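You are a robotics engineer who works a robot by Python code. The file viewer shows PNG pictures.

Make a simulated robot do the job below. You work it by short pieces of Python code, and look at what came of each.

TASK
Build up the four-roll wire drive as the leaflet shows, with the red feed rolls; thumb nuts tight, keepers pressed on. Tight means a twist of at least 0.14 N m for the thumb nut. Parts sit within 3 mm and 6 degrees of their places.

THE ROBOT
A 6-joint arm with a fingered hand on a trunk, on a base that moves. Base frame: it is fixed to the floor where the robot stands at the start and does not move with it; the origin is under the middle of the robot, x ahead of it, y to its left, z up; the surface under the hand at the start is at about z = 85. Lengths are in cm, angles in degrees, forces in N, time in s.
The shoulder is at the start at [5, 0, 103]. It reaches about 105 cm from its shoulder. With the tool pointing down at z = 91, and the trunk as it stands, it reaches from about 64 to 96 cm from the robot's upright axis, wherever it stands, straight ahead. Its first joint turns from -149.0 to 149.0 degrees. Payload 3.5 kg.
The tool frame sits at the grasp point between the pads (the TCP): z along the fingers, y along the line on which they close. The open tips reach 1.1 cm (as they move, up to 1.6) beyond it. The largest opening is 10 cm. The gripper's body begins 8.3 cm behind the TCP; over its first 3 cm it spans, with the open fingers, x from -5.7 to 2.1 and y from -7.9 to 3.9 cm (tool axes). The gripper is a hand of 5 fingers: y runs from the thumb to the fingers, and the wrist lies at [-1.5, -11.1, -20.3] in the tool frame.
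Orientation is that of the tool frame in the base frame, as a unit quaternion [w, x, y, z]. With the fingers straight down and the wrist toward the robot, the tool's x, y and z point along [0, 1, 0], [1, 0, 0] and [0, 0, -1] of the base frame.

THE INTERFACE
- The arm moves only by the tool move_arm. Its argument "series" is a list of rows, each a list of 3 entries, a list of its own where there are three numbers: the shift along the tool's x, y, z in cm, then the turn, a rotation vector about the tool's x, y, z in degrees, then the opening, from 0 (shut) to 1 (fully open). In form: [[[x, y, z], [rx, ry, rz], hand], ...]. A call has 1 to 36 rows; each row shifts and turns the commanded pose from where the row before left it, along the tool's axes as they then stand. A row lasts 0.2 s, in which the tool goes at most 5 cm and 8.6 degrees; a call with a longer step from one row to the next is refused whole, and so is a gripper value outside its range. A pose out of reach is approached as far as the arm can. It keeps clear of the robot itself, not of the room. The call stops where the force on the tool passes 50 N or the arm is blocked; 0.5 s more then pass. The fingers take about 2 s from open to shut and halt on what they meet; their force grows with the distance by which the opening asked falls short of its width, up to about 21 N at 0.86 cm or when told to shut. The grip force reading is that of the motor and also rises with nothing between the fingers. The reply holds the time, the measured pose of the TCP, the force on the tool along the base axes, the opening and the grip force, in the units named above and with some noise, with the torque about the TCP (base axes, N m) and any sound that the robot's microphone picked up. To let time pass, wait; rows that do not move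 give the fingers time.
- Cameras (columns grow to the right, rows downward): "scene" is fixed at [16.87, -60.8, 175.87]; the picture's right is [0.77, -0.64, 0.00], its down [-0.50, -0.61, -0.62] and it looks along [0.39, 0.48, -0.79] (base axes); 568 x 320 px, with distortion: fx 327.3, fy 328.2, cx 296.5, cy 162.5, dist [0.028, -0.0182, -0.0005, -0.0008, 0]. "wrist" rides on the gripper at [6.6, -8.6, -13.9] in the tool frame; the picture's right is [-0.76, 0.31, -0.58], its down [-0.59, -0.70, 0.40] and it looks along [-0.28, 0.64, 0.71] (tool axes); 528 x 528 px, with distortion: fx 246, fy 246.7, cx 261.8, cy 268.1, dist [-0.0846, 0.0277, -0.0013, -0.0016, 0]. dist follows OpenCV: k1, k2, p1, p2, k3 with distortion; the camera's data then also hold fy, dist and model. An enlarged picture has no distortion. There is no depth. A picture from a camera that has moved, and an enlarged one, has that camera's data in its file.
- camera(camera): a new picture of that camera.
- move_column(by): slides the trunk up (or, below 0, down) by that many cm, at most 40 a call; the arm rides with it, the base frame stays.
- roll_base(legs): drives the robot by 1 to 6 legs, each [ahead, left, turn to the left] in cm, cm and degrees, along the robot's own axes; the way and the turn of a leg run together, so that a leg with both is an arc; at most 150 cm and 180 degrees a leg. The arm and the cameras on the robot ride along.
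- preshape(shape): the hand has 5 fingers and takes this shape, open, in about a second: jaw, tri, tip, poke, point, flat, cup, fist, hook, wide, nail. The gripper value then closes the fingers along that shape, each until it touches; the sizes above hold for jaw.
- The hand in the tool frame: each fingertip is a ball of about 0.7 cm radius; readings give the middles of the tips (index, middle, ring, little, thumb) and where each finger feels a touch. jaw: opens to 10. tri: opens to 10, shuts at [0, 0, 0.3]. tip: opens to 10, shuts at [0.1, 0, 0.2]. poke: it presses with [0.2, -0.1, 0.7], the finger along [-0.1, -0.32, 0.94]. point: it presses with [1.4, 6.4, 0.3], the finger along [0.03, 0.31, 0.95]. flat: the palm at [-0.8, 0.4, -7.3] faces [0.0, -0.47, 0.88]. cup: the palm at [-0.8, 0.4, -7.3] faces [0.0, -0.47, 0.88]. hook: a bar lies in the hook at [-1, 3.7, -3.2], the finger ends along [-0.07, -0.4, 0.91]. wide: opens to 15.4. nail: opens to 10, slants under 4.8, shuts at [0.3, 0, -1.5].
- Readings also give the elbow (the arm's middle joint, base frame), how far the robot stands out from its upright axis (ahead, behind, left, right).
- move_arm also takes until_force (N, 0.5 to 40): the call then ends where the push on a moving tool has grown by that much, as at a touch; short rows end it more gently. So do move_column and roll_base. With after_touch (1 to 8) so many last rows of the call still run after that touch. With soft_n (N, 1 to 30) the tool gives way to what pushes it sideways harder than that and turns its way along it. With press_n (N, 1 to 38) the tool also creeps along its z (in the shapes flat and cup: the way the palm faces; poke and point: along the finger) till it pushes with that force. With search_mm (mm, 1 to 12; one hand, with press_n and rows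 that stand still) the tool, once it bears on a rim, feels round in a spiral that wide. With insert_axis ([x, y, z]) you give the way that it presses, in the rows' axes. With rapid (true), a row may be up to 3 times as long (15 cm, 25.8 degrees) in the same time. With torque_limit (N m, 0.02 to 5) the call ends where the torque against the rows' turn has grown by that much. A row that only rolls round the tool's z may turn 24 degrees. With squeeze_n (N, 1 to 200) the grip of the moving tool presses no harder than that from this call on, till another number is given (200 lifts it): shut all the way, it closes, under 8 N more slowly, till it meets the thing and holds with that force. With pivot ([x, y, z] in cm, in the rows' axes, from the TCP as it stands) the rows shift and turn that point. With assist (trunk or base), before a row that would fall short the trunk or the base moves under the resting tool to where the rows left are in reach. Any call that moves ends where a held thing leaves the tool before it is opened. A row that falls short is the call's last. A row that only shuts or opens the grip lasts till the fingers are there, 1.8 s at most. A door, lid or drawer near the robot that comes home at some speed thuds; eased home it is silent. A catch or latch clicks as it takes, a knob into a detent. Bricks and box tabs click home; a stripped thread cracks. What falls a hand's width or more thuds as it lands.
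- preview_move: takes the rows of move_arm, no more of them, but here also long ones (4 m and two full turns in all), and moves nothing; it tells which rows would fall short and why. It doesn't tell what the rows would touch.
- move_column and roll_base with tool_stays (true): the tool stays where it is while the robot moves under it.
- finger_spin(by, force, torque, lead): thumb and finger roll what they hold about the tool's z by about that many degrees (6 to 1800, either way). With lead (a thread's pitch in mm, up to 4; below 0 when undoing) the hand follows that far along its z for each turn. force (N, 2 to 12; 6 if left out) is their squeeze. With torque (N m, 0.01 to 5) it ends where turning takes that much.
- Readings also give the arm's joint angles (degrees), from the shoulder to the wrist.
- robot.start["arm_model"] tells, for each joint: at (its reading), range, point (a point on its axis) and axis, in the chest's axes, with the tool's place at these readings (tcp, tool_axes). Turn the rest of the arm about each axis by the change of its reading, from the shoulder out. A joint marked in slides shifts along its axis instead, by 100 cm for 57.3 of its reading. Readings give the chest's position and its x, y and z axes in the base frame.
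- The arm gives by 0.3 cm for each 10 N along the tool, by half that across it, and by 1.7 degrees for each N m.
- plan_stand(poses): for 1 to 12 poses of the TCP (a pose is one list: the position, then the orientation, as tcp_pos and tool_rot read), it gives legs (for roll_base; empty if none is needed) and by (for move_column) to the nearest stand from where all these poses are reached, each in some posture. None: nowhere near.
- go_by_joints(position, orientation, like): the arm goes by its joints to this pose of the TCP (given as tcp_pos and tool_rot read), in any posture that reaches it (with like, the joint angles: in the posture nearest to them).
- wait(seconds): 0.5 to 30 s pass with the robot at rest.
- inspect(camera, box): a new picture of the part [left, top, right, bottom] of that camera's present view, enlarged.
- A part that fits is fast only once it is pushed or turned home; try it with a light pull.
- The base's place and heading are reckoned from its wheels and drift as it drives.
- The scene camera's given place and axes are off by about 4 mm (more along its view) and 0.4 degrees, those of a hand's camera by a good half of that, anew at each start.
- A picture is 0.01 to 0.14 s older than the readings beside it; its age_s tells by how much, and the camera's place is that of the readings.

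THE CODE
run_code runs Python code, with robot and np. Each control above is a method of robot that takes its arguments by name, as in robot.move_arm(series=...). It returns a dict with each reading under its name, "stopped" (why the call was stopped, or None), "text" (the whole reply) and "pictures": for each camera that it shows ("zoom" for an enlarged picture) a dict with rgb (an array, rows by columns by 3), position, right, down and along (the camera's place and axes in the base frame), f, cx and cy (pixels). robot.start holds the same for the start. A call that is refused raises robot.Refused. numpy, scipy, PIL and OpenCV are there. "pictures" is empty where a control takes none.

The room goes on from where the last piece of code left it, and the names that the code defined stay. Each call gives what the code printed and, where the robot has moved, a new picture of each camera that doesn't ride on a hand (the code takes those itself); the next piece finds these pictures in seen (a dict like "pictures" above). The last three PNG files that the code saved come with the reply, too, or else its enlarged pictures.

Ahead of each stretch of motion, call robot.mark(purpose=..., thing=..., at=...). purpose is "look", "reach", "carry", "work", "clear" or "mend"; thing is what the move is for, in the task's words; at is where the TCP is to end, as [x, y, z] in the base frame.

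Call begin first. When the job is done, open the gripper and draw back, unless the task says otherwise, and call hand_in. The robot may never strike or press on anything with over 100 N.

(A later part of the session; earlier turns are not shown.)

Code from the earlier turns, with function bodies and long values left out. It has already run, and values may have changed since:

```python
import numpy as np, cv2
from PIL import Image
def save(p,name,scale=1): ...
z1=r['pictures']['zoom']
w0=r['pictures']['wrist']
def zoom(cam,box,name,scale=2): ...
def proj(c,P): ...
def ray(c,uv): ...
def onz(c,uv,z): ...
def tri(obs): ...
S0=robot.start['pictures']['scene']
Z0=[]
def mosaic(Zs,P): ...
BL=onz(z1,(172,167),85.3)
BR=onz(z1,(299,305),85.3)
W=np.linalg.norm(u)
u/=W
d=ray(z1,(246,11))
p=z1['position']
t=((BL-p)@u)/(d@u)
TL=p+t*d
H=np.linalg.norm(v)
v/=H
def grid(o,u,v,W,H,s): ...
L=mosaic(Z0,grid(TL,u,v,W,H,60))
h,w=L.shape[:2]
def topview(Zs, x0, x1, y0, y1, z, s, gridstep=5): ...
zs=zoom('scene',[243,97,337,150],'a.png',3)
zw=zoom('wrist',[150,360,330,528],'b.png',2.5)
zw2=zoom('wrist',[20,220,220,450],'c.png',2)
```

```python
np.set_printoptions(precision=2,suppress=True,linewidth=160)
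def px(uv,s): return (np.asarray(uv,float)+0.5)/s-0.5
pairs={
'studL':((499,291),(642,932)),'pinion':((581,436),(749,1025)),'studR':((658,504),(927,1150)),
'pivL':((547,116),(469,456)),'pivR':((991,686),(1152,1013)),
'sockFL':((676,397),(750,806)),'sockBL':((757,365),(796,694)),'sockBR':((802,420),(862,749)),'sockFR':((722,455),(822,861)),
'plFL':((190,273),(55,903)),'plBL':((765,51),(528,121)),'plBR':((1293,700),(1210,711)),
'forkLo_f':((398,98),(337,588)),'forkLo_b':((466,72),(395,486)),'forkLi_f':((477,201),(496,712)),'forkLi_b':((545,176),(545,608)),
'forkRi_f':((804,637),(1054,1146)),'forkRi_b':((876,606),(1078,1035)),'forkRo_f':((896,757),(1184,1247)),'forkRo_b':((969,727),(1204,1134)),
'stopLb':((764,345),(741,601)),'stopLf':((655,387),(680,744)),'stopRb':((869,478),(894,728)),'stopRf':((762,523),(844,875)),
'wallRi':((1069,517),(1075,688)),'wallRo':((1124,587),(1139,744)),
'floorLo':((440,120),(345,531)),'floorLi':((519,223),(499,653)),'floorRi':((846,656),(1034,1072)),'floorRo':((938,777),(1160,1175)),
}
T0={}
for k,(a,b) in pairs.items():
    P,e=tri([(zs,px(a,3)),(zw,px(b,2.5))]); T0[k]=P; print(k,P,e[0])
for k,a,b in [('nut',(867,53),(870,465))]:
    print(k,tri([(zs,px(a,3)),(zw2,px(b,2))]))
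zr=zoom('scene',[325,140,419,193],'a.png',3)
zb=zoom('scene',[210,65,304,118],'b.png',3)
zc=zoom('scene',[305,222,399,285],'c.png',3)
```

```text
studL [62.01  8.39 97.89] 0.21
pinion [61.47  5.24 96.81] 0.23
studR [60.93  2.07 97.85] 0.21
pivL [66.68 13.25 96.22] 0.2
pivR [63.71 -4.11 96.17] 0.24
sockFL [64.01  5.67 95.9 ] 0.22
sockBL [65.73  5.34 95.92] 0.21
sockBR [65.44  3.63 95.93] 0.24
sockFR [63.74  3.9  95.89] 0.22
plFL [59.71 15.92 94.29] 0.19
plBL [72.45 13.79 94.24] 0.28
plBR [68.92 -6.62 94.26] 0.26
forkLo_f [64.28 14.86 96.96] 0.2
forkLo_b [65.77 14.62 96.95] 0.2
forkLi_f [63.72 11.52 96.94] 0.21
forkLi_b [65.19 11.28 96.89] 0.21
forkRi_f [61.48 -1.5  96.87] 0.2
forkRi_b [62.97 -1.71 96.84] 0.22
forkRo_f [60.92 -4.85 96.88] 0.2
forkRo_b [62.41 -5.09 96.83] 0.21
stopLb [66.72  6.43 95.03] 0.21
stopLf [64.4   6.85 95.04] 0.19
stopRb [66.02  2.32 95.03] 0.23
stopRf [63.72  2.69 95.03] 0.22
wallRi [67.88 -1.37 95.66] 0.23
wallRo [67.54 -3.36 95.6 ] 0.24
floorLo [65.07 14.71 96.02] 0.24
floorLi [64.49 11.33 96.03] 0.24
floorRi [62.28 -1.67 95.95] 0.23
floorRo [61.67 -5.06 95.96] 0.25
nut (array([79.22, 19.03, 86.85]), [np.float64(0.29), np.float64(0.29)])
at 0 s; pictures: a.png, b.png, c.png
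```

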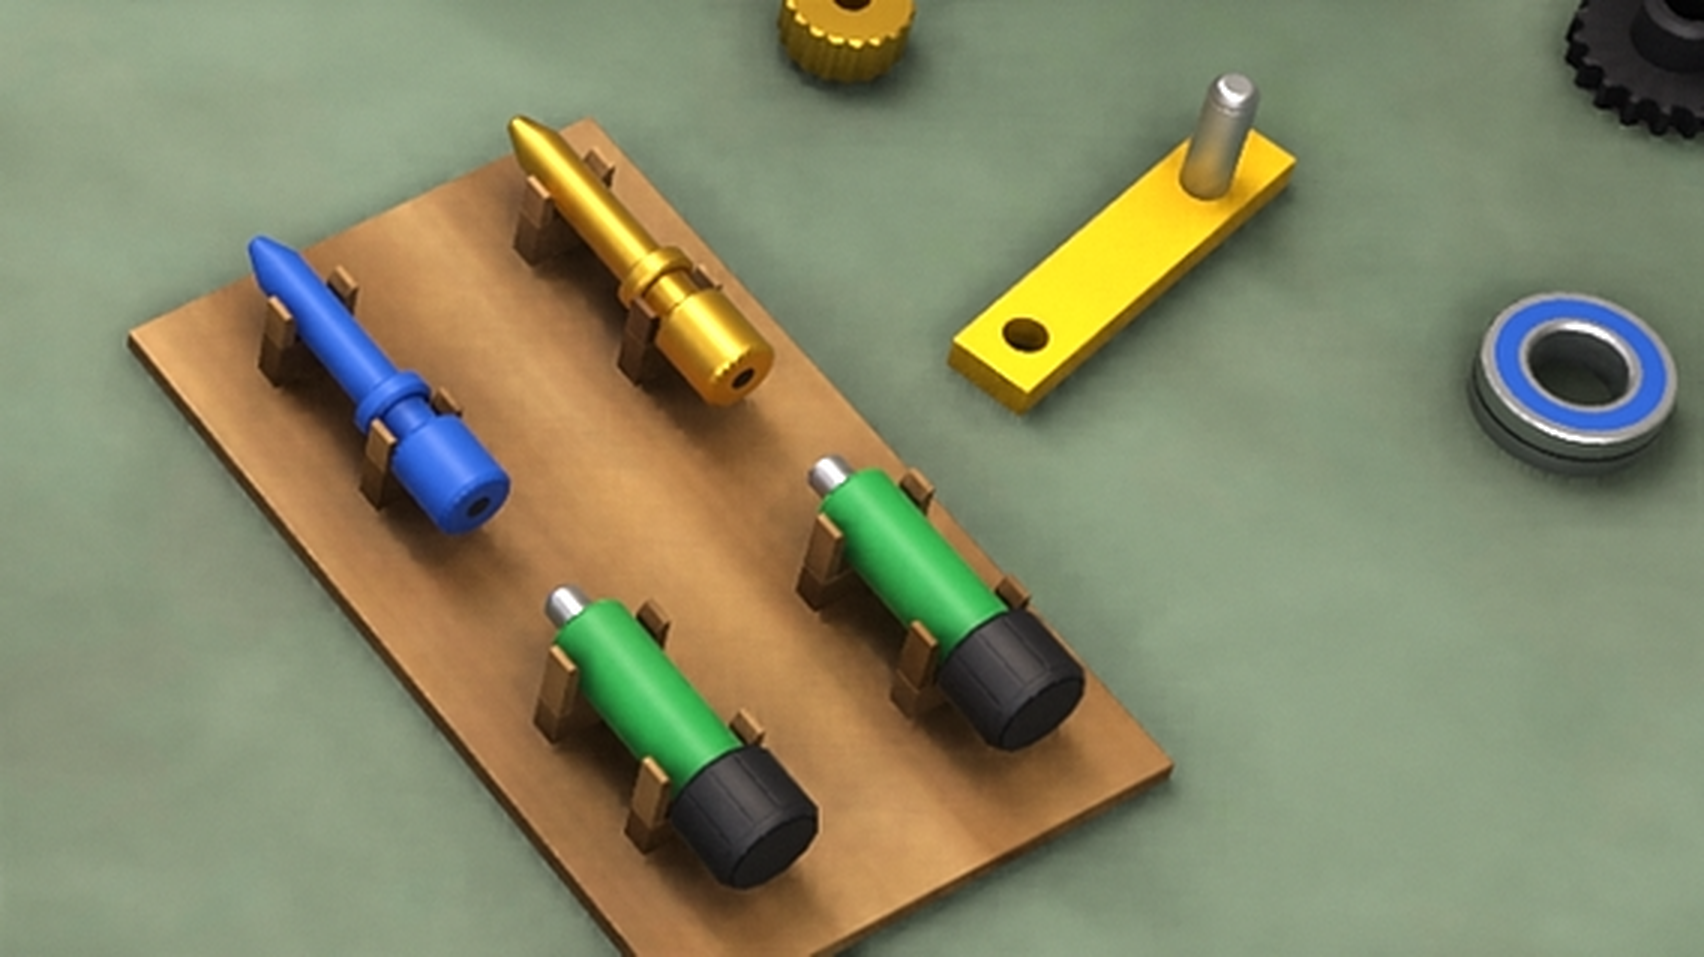

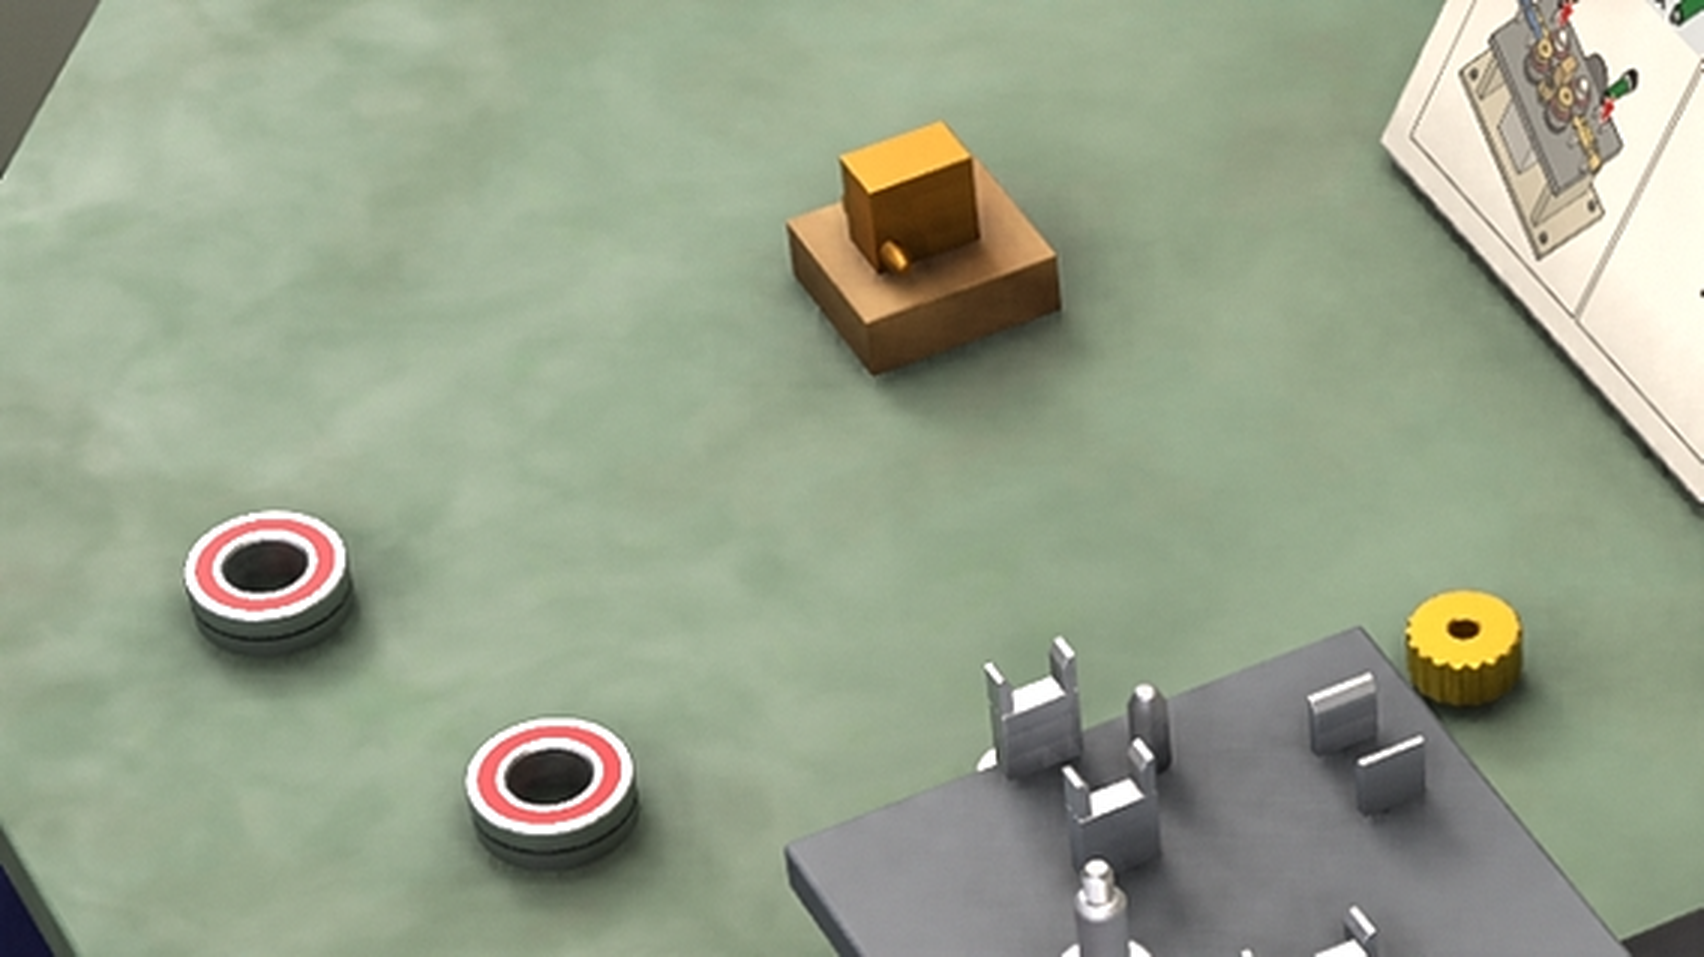

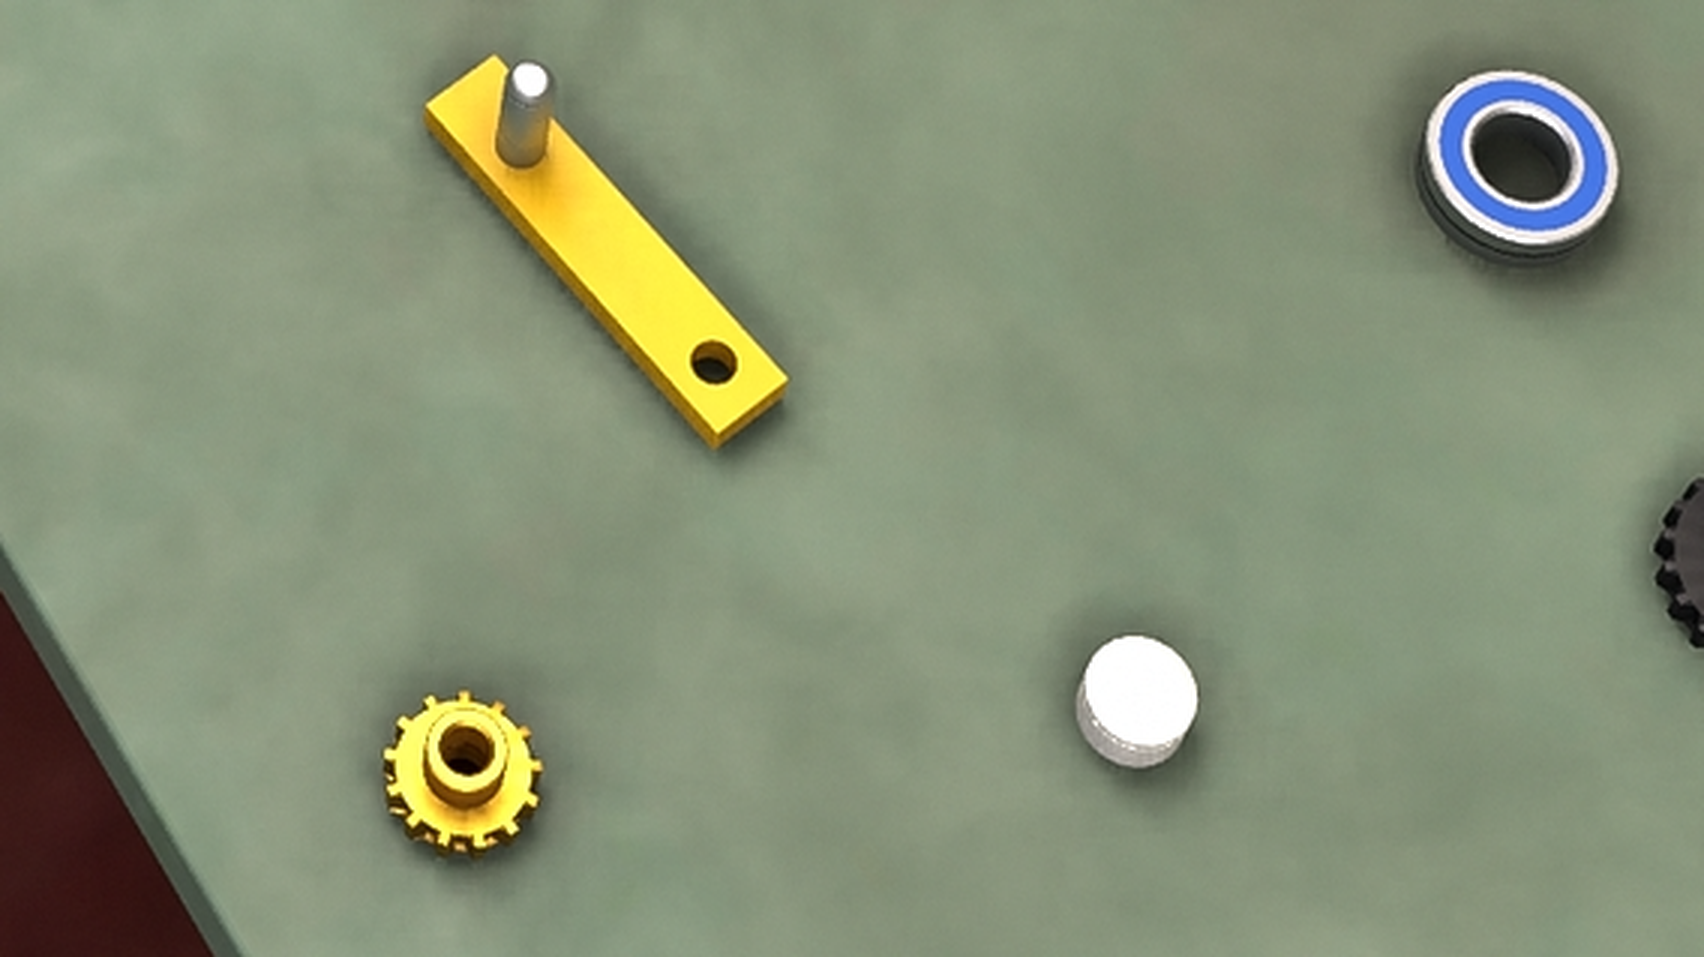

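```python
from scipy.spatial.transform import Rotation as Rot
from scipy.optimize import least_squares
rs=[robot.camera(camera='wrist') for i in range(8)]
print(rs[0].keys()); print(rs[0]['text'])
np.set_printoptions(precision=4)
for r in rs: print(r.get('tcp_pos'),r.get('tool_rot'),r['pictures']['wrist']['position'],r['pictures']['wrist']['along'],r.get('force'))
np.set_printoptions(precision=2)
AM=robot.start['arm_model']
def fk(q):
    R=np.eye(3);t=np.zeros(3)
    for i in range(7):
        ax=np.array(AM['axis'][i]);pt=np.array(AM['point'][i]);d=q[i]-AM['at'][i]
        if np.linalg.norm(ax)<.1: continue
        ax=ax/np.linalg.norm(ax)
        if AM['slides'][i]: Ri=np.eye(3);ti=ax*d*100/57.3
        else: Ri=Rot.from_rotvec(ax*np.radians(d)).as_matrix();ti=pt-Ri@pt
        t=R@ti+t;R=R@Ri
    return R@np.array(AM['tcp'])+t, R@np.array(AM['tool_axes']).T
def Rdown(yaw,lean=0):
    R0=np.array([[0,1,0],[1,0,0],[0,0,-1.]]).T
    return Rot.from_euler('z',yaw,degrees=True).as_matrix()@R0@Rot.from_euler('x',lean,degrees=True).as_matrix()
def ik(p,R,chest,q0=None):
    q0=np.array(AM['at'] if q0 is None else q0,float)
    def f(x):
        q=np.insert(x,2,0);pp,RR=fk(q)
        return np.r_[pp+chest-p,Rot.from_matrix(RR.T@R).as_rotvec()*30]
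    s=least_squares(f,np.delete(q0,2));q=np.insert(s.x,2,0)
    rg=np.array(AM['range']);m=np.minimum(q-rg[:,0],rg[:,1]-q);m[3]*=1.745;m=np.delete(m,2)
    return q,m
print(ik(np.array([43.5,-41.3,87]),Rdown(0),np.array([0,0,103.])))
print(ik(np.array([61.5,5.2,96.5]),Rdown(0),np.array([0,0,103.])))
Image.fromarray(np.asarray(S0['rgb']).astype(np.uint8)).resize((1704,960),Image.LANCZOS).save('a.png')
```

```text
dict_keys(['stopped', 'text', 'taken', 'pictures'])
taken
None None [ 62.57  27.65 127.01] [ 0.6444 -0.2848 -0.7097] None
None None [ 62.57  27.65 127.01] [ 0.6444 -0.2848 -0.7097] None
None None [ 62.57  27.65 127.01] [ 0.6444 -0.2848 -0.7097] None
None None [ 62.57  27.65 127.01] [ 0.6444 -0.2848 -0.7097] None
None None [ 62.57  27.65 127.01] [ 0.6444 -0.2848 -0.7097] None
None None [ 62.57  27.65 127.01] [ 0.6444 -0.2848 -0.7097] None
None None [ 62.57  27.65 127.01] [ 0.6444 -0.2848 -0.7097] None
None None [ 62.57  27.65 127.01] [ 0.6444 -0.2848 -0.7097] None
(array([ 57.38,  94.88,   0.  ,   1.63,  31.63, -75.15, -60.26]), array([ 89.62,  43.12,   2.84, 132.37,  39.85, 111.74]))
(array([ -4.84, 106.87,   0.  ,  -0.28,  -3.15, -69.97,   4.91]), array([142.16,  31.13,  -0.49, 160.85,  45.03, 167.09]))
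at 0 s; pictures: a.png
```

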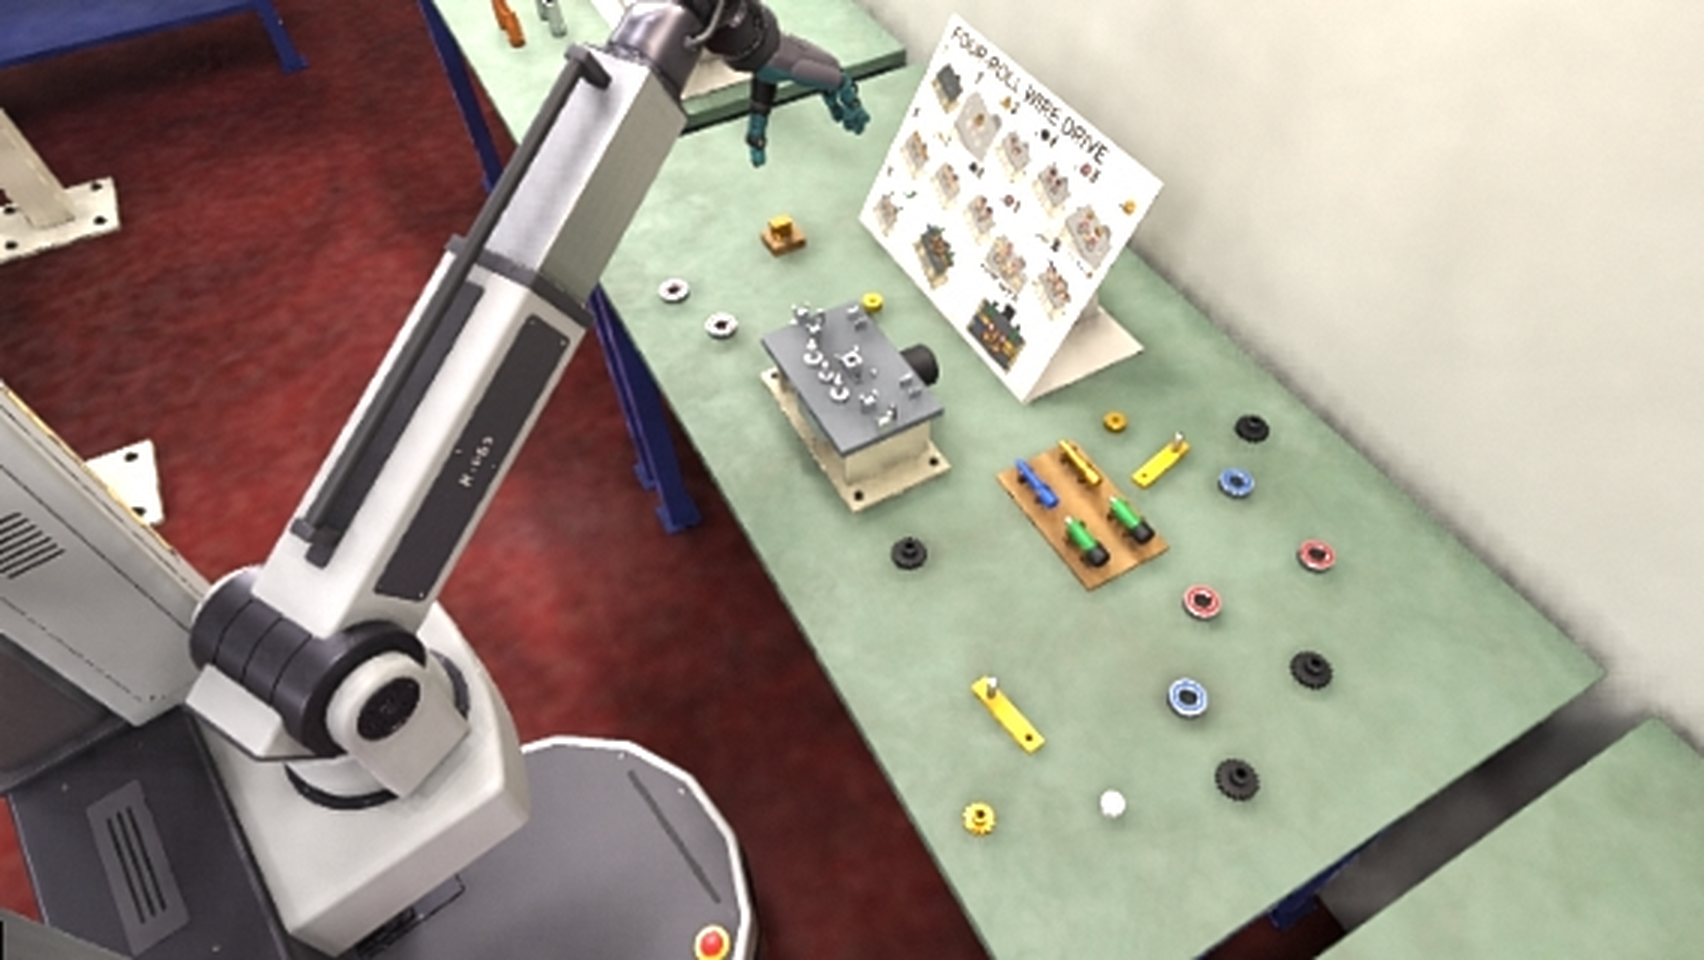

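```python
import time,pickle
LOG=[]
def q2R(q): return Rot.from_quat([q[1],q[2],q[3],q[0]]).as_matrix()
def camR(c): return np.array([c['right'],c['down'],c['along']],float).T
Rt0=q2R(robot.start['tool_rot'])
def orth(M):
    U,_,V=np.linalg.svd(M); return U@V
RC=orth(Rt0.T@camR(w0)); PC=Rt0.T@(np.array(w0['position'])-np.array(robot.start['tcp_pos']))
print(RC,PC)
last=robot.start
def rep(r,full=False):
    global last
    last=r; LOG.append({k:v for k,v in r.items() if k!='pictures'})
    if full: print(r['text']); return r
    R=q2R(r['tool_rot']); yaw=np.degrees(np.arctan2(R[1,1],R[0,1]))
    print('t%.1f'%r['t'],'tcp',np.array(r['tcp_pos']),'yaw %.1f'%yaw,'z_ax',np.round(R[:,2],3).tolist(),'F',np.array(r['force']),'w',r['gripper_width'],'gf',r['gripper_force'],'stop:',r['stopped'])
    known=('t:','tcp_pos','tool_rot','force:','ft_torque','gripper_width','gripper_force','shape','fingertips','joint angles','elbow','trunk travel','robot x','stands out','chest ','at ')
    for l in r['text'].split('\n'):
        if l.strip() and not l.startswith(known): print('   >',l)
    return r
robot.mark(purpose='reach',thing='pinion',at=[43.5,-41.3,87])
rep(robot.preshape(shape='tri'),True)
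rep(robot.move_column(by=-8),True)
w1=robot.camera(camera='wrist')['pictures']['wrist']; save(w1,'a.png',2)
print({k:v for k,v in w1.items() if k!='rgb'})
```

```text
[[-0.76 -0.59 -0.28]
 [ 0.31 -0.7   0.64]
 [-0.58  0.4   0.71]] [  6.57  -8.58 -13.88]
t: 0.9
tcp_pos: [71.11, 21.04, 113.14]
tool_rot: [0.002, 0.708, 0.707, 0.0]
force: [0.1, 0.3, -0.3]
ft_torque: [-0.01, 0.02, 0.01]
gripper_width: 10.0
gripper_force: 0.0
shape: tri
fingertips: [[0.93, 5.51, 0.0], [-0.9, 5.75, 0.4], [-2.36, -1.48, -3.46], [-3.49, -1.4, -4.1], [0.03, -5.81, 0.33]]
joint angles: [-19.4, 117.5, 0.0, 10.2, -11.7, -82.2, 17.3]
elbow: [51.54, 16.31, 128.88]
trunk travel left (down, up): [-52.5, 18.5]
robot x, y, heading: [-0.08, -0.04, 0.0]
stands out: [78.2, 31.0, 31.0, 31.0]
chest position: [0.0, 0.18, 102.94]
chest axes: [[1.0, 0.0, 0.0006], [0.0, 1.0, -0.0011], [-0.0006, 0.0011, 1.0]]
t: 2.4
tcp_pos: [71.21, 21.08, 105.15]
tool_rot: [0.002, 0.708, 0.707, 0.0]
force: [-0.6, -0.3, 0.0]
ft_torque: [-0.01, -0.02, 0.01]
gripper_width: 10.0
gripper_force: 0.0
shape: tri
fingertips: [[0.93, 5.51, 0.0], [-0.9, 5.75, 0.4], [-2.4, -1.74, -4.1], [-3.42, -1.62, -4.82], [0.03, -5.81, 0.33]]
joint angles: [-19.5, 117.3, 0.0, 10.2, -11.7, -82.1, 17.4]
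elbow: [51.65, 16.53, 120.82]
trunk travel left (down, up): [-44.5, 26.5]
robot x, y, heading: [-0.08, -0.04, 0.0]
stands out: [78.3, 31.0, 31.0, 31.0]
chest position: [-0.19, 0.11, 95.19]
chest axes: [[1.0, 0.0, 0.0006], [0.0, 1.0, -0.0011], [-0.0006, 0.0011, 1.0]]
{'position': array([ 62.55,  27.56, 118.94]), 'right': array([ 0.31, -0.76,  0.58]), 'down': array([-0.7 , -0.59, -0.4 ]), 'along': array([ 0.64, -0.28, -0.71]), 'f': 246.0, 'cx': 261.8, 'cy': 268.1, 'fy': 246.7, 'dist': array([-0.08,  0.03, -0.  , -0.  ,  0.  ]), 'model': 'radial', 'age_s': 0.032}
at 2 s; pictures: scene, a.png
```

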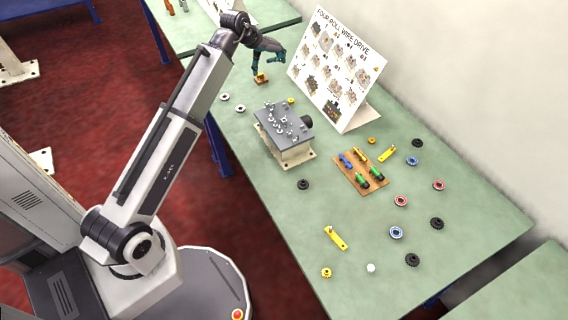

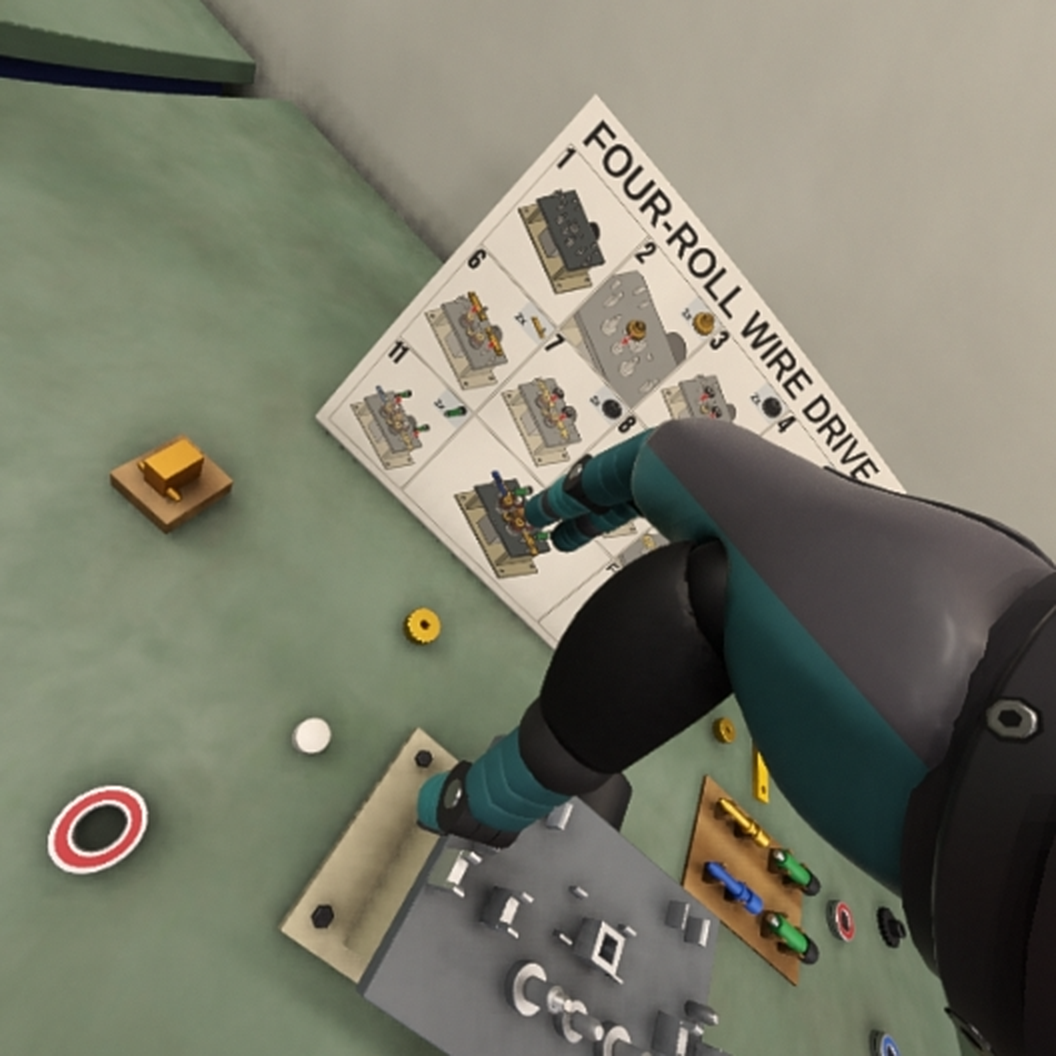

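```python
def look(cam,P,half,base=None):
    "enlarged picture round the 3D point P"
    if base is None: base=robot.camera(camera=cam)['pictures'][cam]
    uv=proj(base,P); h,w=base['rgb'].shape[:2]
    hx=half; hy=half*h/w
    cx=np.clip(uv[0],hx,w-hx); cy=np.clip(uv[1],hy,h-hy)
    return robot.inspect(camera=cam,box=[int(round(cx-hx)),int(round(cy-hy)),int(round(cx+hx)),int(round(cy+hy))])['pictures']['zoom']
V1={'drive':look('wrist',[64,8,96],70,w1),'cg':look('wrist',[78,38,88],44,w1),'nk':look('wrist',[74.5,21,86.5],50,w1),'roll':look('wrist',[61.3,29.2,86.3],44,w1),'rack':look('wrist',[76,-22,88],55,w1)}
save(V1['drive'],'a.png',2.5); save(V1['cg'],'b.png',1.5); save(V1['nk'],'c.png',1.5)
```

```text
at 2 s; pictures: a.png, b.png, c.png
```

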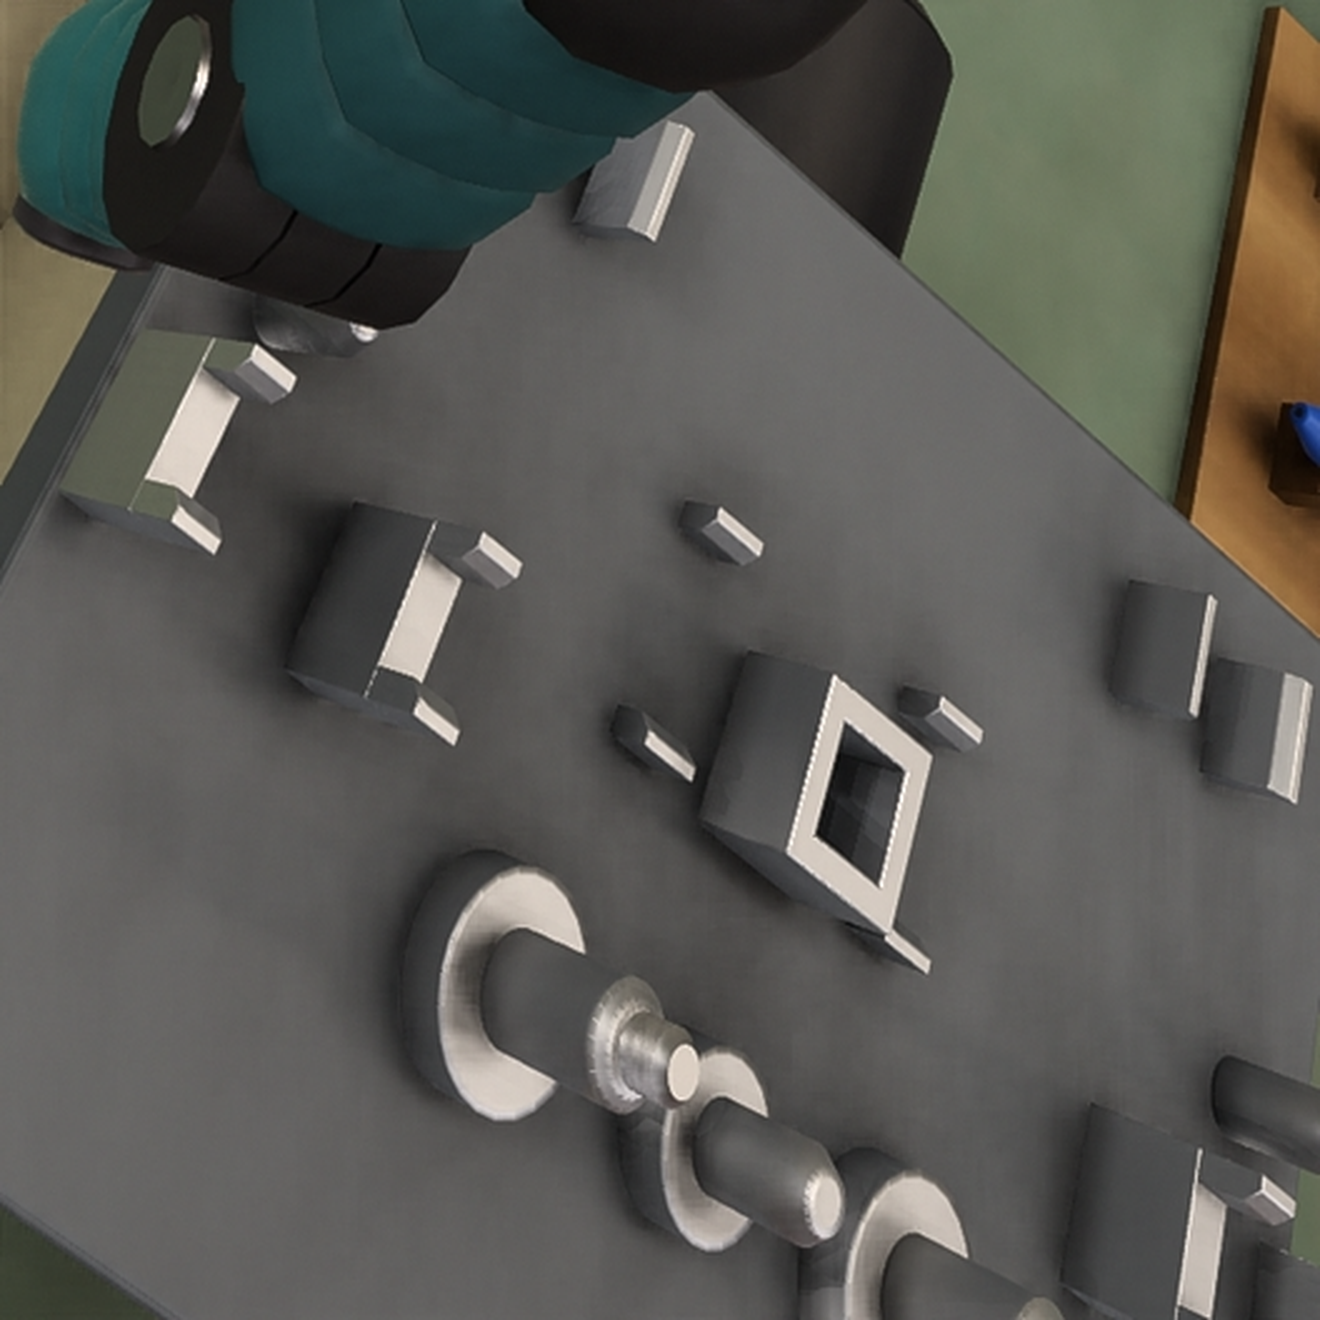

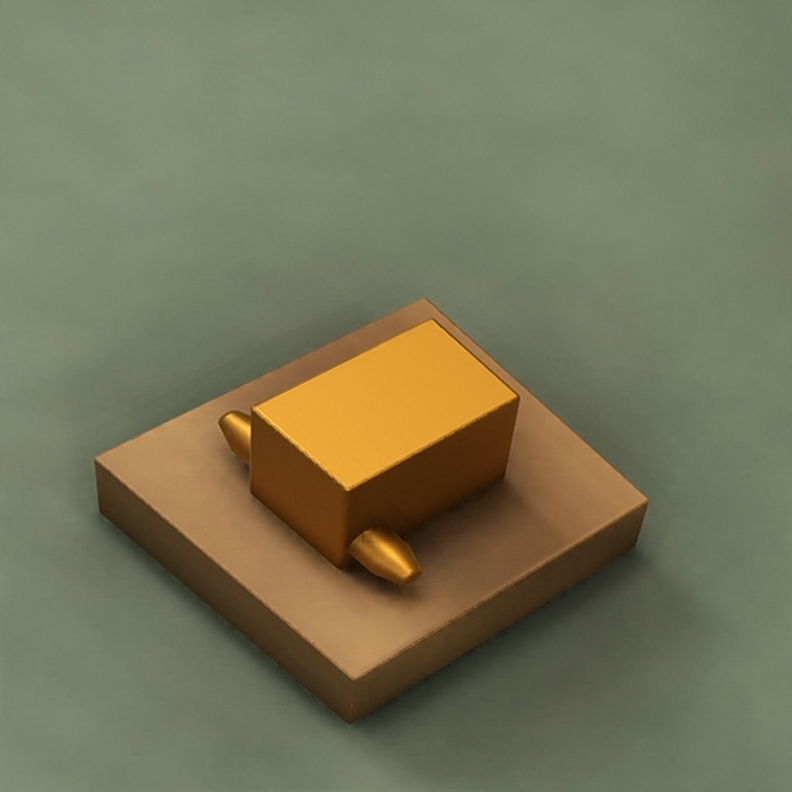

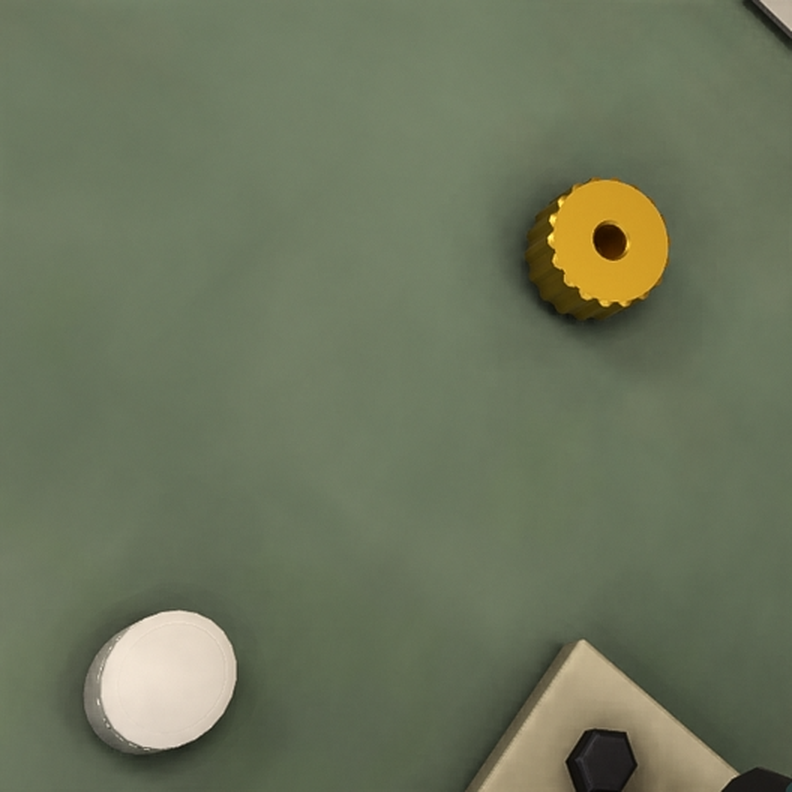

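```python
from scipy.spatial.transform import Slerp
def pose():
    return np.array(last['tcp_pos'],float),q2R(last['tool_rot'])
def mkrows(P0,R0,Ps,Rs,Hs):
    rows=[];p,R=P0,R0
    for q,Q,h in zip(Ps,Rs,Hs):
        rows.append([(R.T@(q-p)).round(4).tolist(),np.degrees(Rot.from_matrix(R.T@Q).as_rotvec()).round(4).tolist(),float(np.clip(h,0,1))]); p,R=q,Q
    return rows
HAND=1.0
def path(wps,R1=None,hand=None,v=4.2,w=7.5,blend=4.0,rspan=(0,1),hspan=(0,0.7),start=None,nmin=1,ease=True):
    P0,R0=start if start is not None else pose()
    if R1 is None: R1=R0
    pts=[P0]+[np.array(p,float) for p in wps]
    dense=[pts[0]]
    for i in range(1,len(pts)-1):
        a,b,c=pts[i-1],pts[i],pts[i+1]
        la,lc=np.linalg.norm(a-b),np.linalg.norm(c-b)
        ra=min(blend,la*0.5);rc=min(blend,lc*0.5)
        A=b+(a-b)/max(la,1e-6)*ra;C=b+(c-b)/max(lc,1e-6)*rc
        for t in np.linspace(0,1,12): dense.append((1-t)**2*A+2*t*(1-t)*b+t*t*C)
    dense.append(pts[-1]);dense=np.array(dense)
    s=np.r_[0,np.cumsum(np.linalg.norm(np.diff(dense,axis=0),axis=1))]+np.arange(len(dense))*1e-9
    rv=Rot.from_matrix(R0.T@R1).as_rotvec()
    h0=HAND;h1=HAND if hand is None else hand
    for n in range(nmin,200):
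        t=np.arange(1,n+1)/n
        if ease and n>2:
            a=min(0.5,max(2.0/n,0.15)); vm=1/(1-a)
            f=np.where(t<a,vm*t*t/(2*a),np.where(t>1-a,1-vm*(1-t)**2/(2*a),vm*(t-a/2)))
        else: f=t
        Ps=np.stack([np.interp(f*s[-1],s,dense[:,k]) for k in range(3)],1)
        fr=np.clip((f-rspan[0])/(rspan[1]-rspan[0]),0,1)
        if np.max(np.diff(np.r_[0,f]))*s[-1]<=v and np.max(np.diff(np.r_[0,fr]))*np.degrees(np.linalg.norm(rv))<=w: break
    Rs=[R0@Rot.from_rotvec(rv*x).as_matrix() for x in fr]
    Hs=h0+(h1-h0)*np.clip((f-hspan[0])/(hspan[1]-hspan[0]),0,1)
    return mkrows(P0,R0,Ps,Rs,Hs)
def run(rows,quiet=False,**kw):
    global HAND
    for i in range(0,len(rows),36):
        r=robot.move_arm(series=rows[i:i+36],**kw); HAND=rows[i:i+36][-1][2]; rep(r)
        if r['stopped']: break
    return r
def prev(rows):
    r=robot.preview_move(series=rows[:36]); print(len(rows),'rows;',r['text'][:600]); return r
def snap(): 
    return robot.camera(camera='wrist')['pictures']['wrist']
YAW=-9.7
rows=path([[61.0,4.5,104]],Rdown(YAW),hand=0.33)
prev(rows)
run(rows); print(last['fingertips'],last['joint angles'])
w2=snap(); save(w2,'a.png',2)
```

```text
7 rows; every row is in reach
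fingertips at the last pose, as now bent (base frame): [[66.7, 4.3, 104.0], [66.6, 2.5, 103.6], [59.0, 2.3, 108.1], [59.0, 1.2, 108.8], [55.4, 5.3, 103.7]]
t4.9 tcp [ 61.22   4.52 103.81] yaw -9.6 z_ax [-0.001, 0.002, -1.0] F [ 0.5  0.1 -0.2] w 3.18 gf 0.1 stop: None
   > joints allow a turn about the tool's z of: [70.0, -60.0]
[[0.94, 2.35, 0.35], [-0.92, 2.38, 0.42], [-2.28, -1.8, -4.08], [-3.41, -1.58, -4.93], [0.01, -2.42, 0.24]] [-6.1, 122.4, 0.0, 3.3, -9.2, -86.7, 13.2]
at 5 s; pictures: scene, a.png
```

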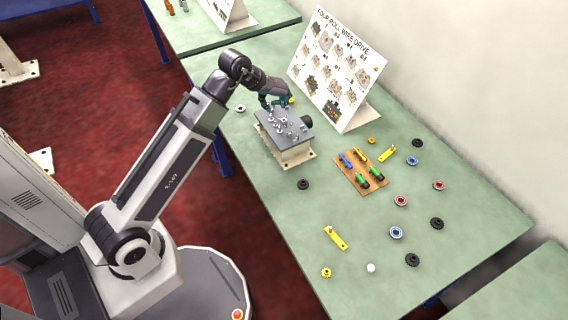

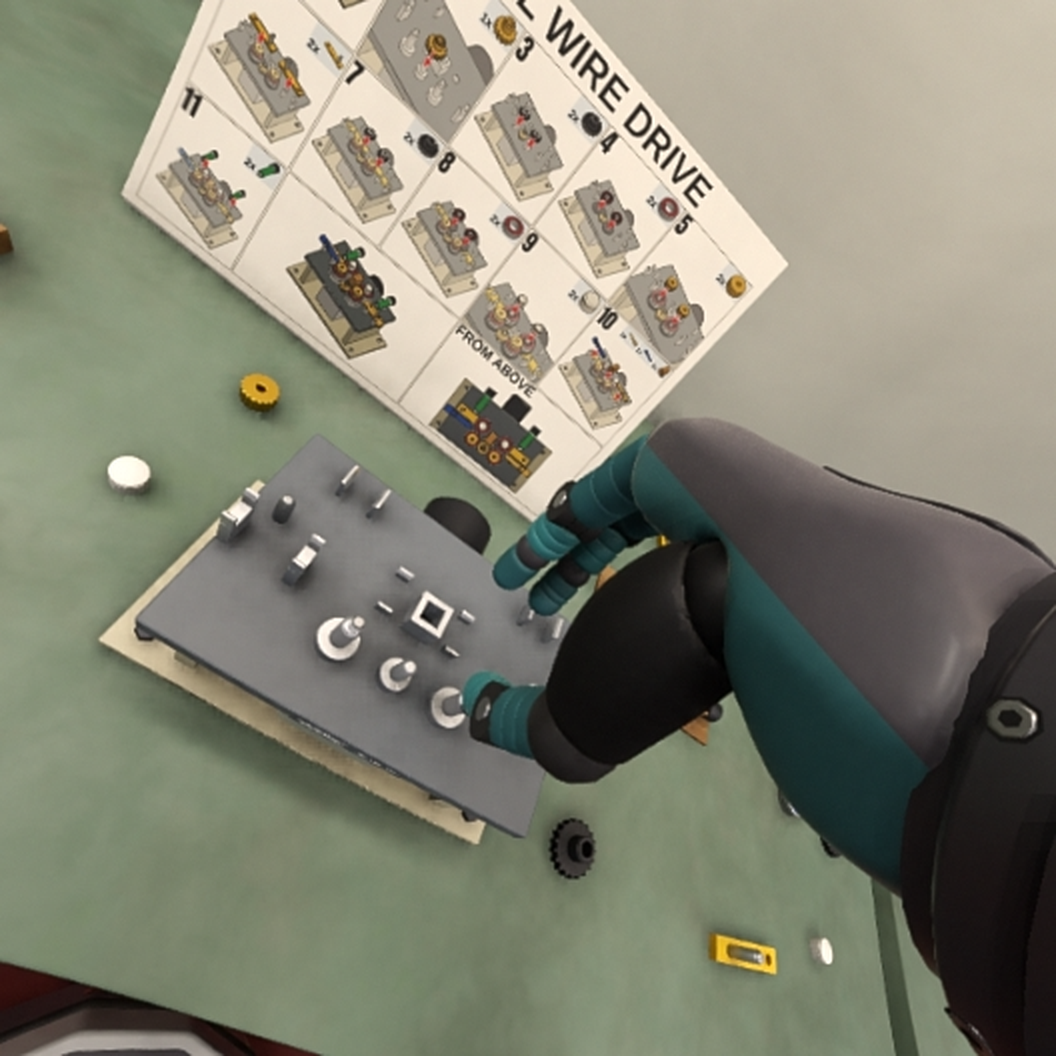

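```python
def toolfromcam(c):
    R=orth(camR(c))@RC.T; return np.array(c['position'])-R@PC,R
for c in (w0,w1,w2):
    p,R=toolfromcam(c); print(p,np.round(R[:,2],4).tolist(),np.degrees(np.arctan2(R[1,1],R[0,1])))
V2={'drive':look('wrist',[63,6,96],62,w2),'left':look('wrist',[67,13,95.5],48,w2),'gearA':look('wrist',[57.5,-14.6,86],44,w2),'nk':look('wrist',[74.5,21,86.5],55,w2),'all':look('wrist',[63,5,95],125,w2),'arm':look('wrist',[53,-41,86],44,w2)}
LZ=[robot.inspect(camera='wrist',box=[x,y,x+88,y+88])['pictures']['zoom'] for x in range(55,340,70) for y in range(0,220,70)]
save(V2['drive'],'a.png',2.5); save(V2['left'],'b.png',2); save(V2['gearA'],'c.png',2)
```

```text
[ 71.16  21.05 113.15] [0.0014, -0.0014, -1.0] -0.08092618843540494
[ 71.09  20.96 105.05] [-0.0021, -0.0016, -1.0] -0.05850607891002315
[ 61.1    4.74 103.71] [-0.0064, 0.0023, -1.0] -9.668579846482592
at 5 s; pictures: a.png, b.png, c.png
```

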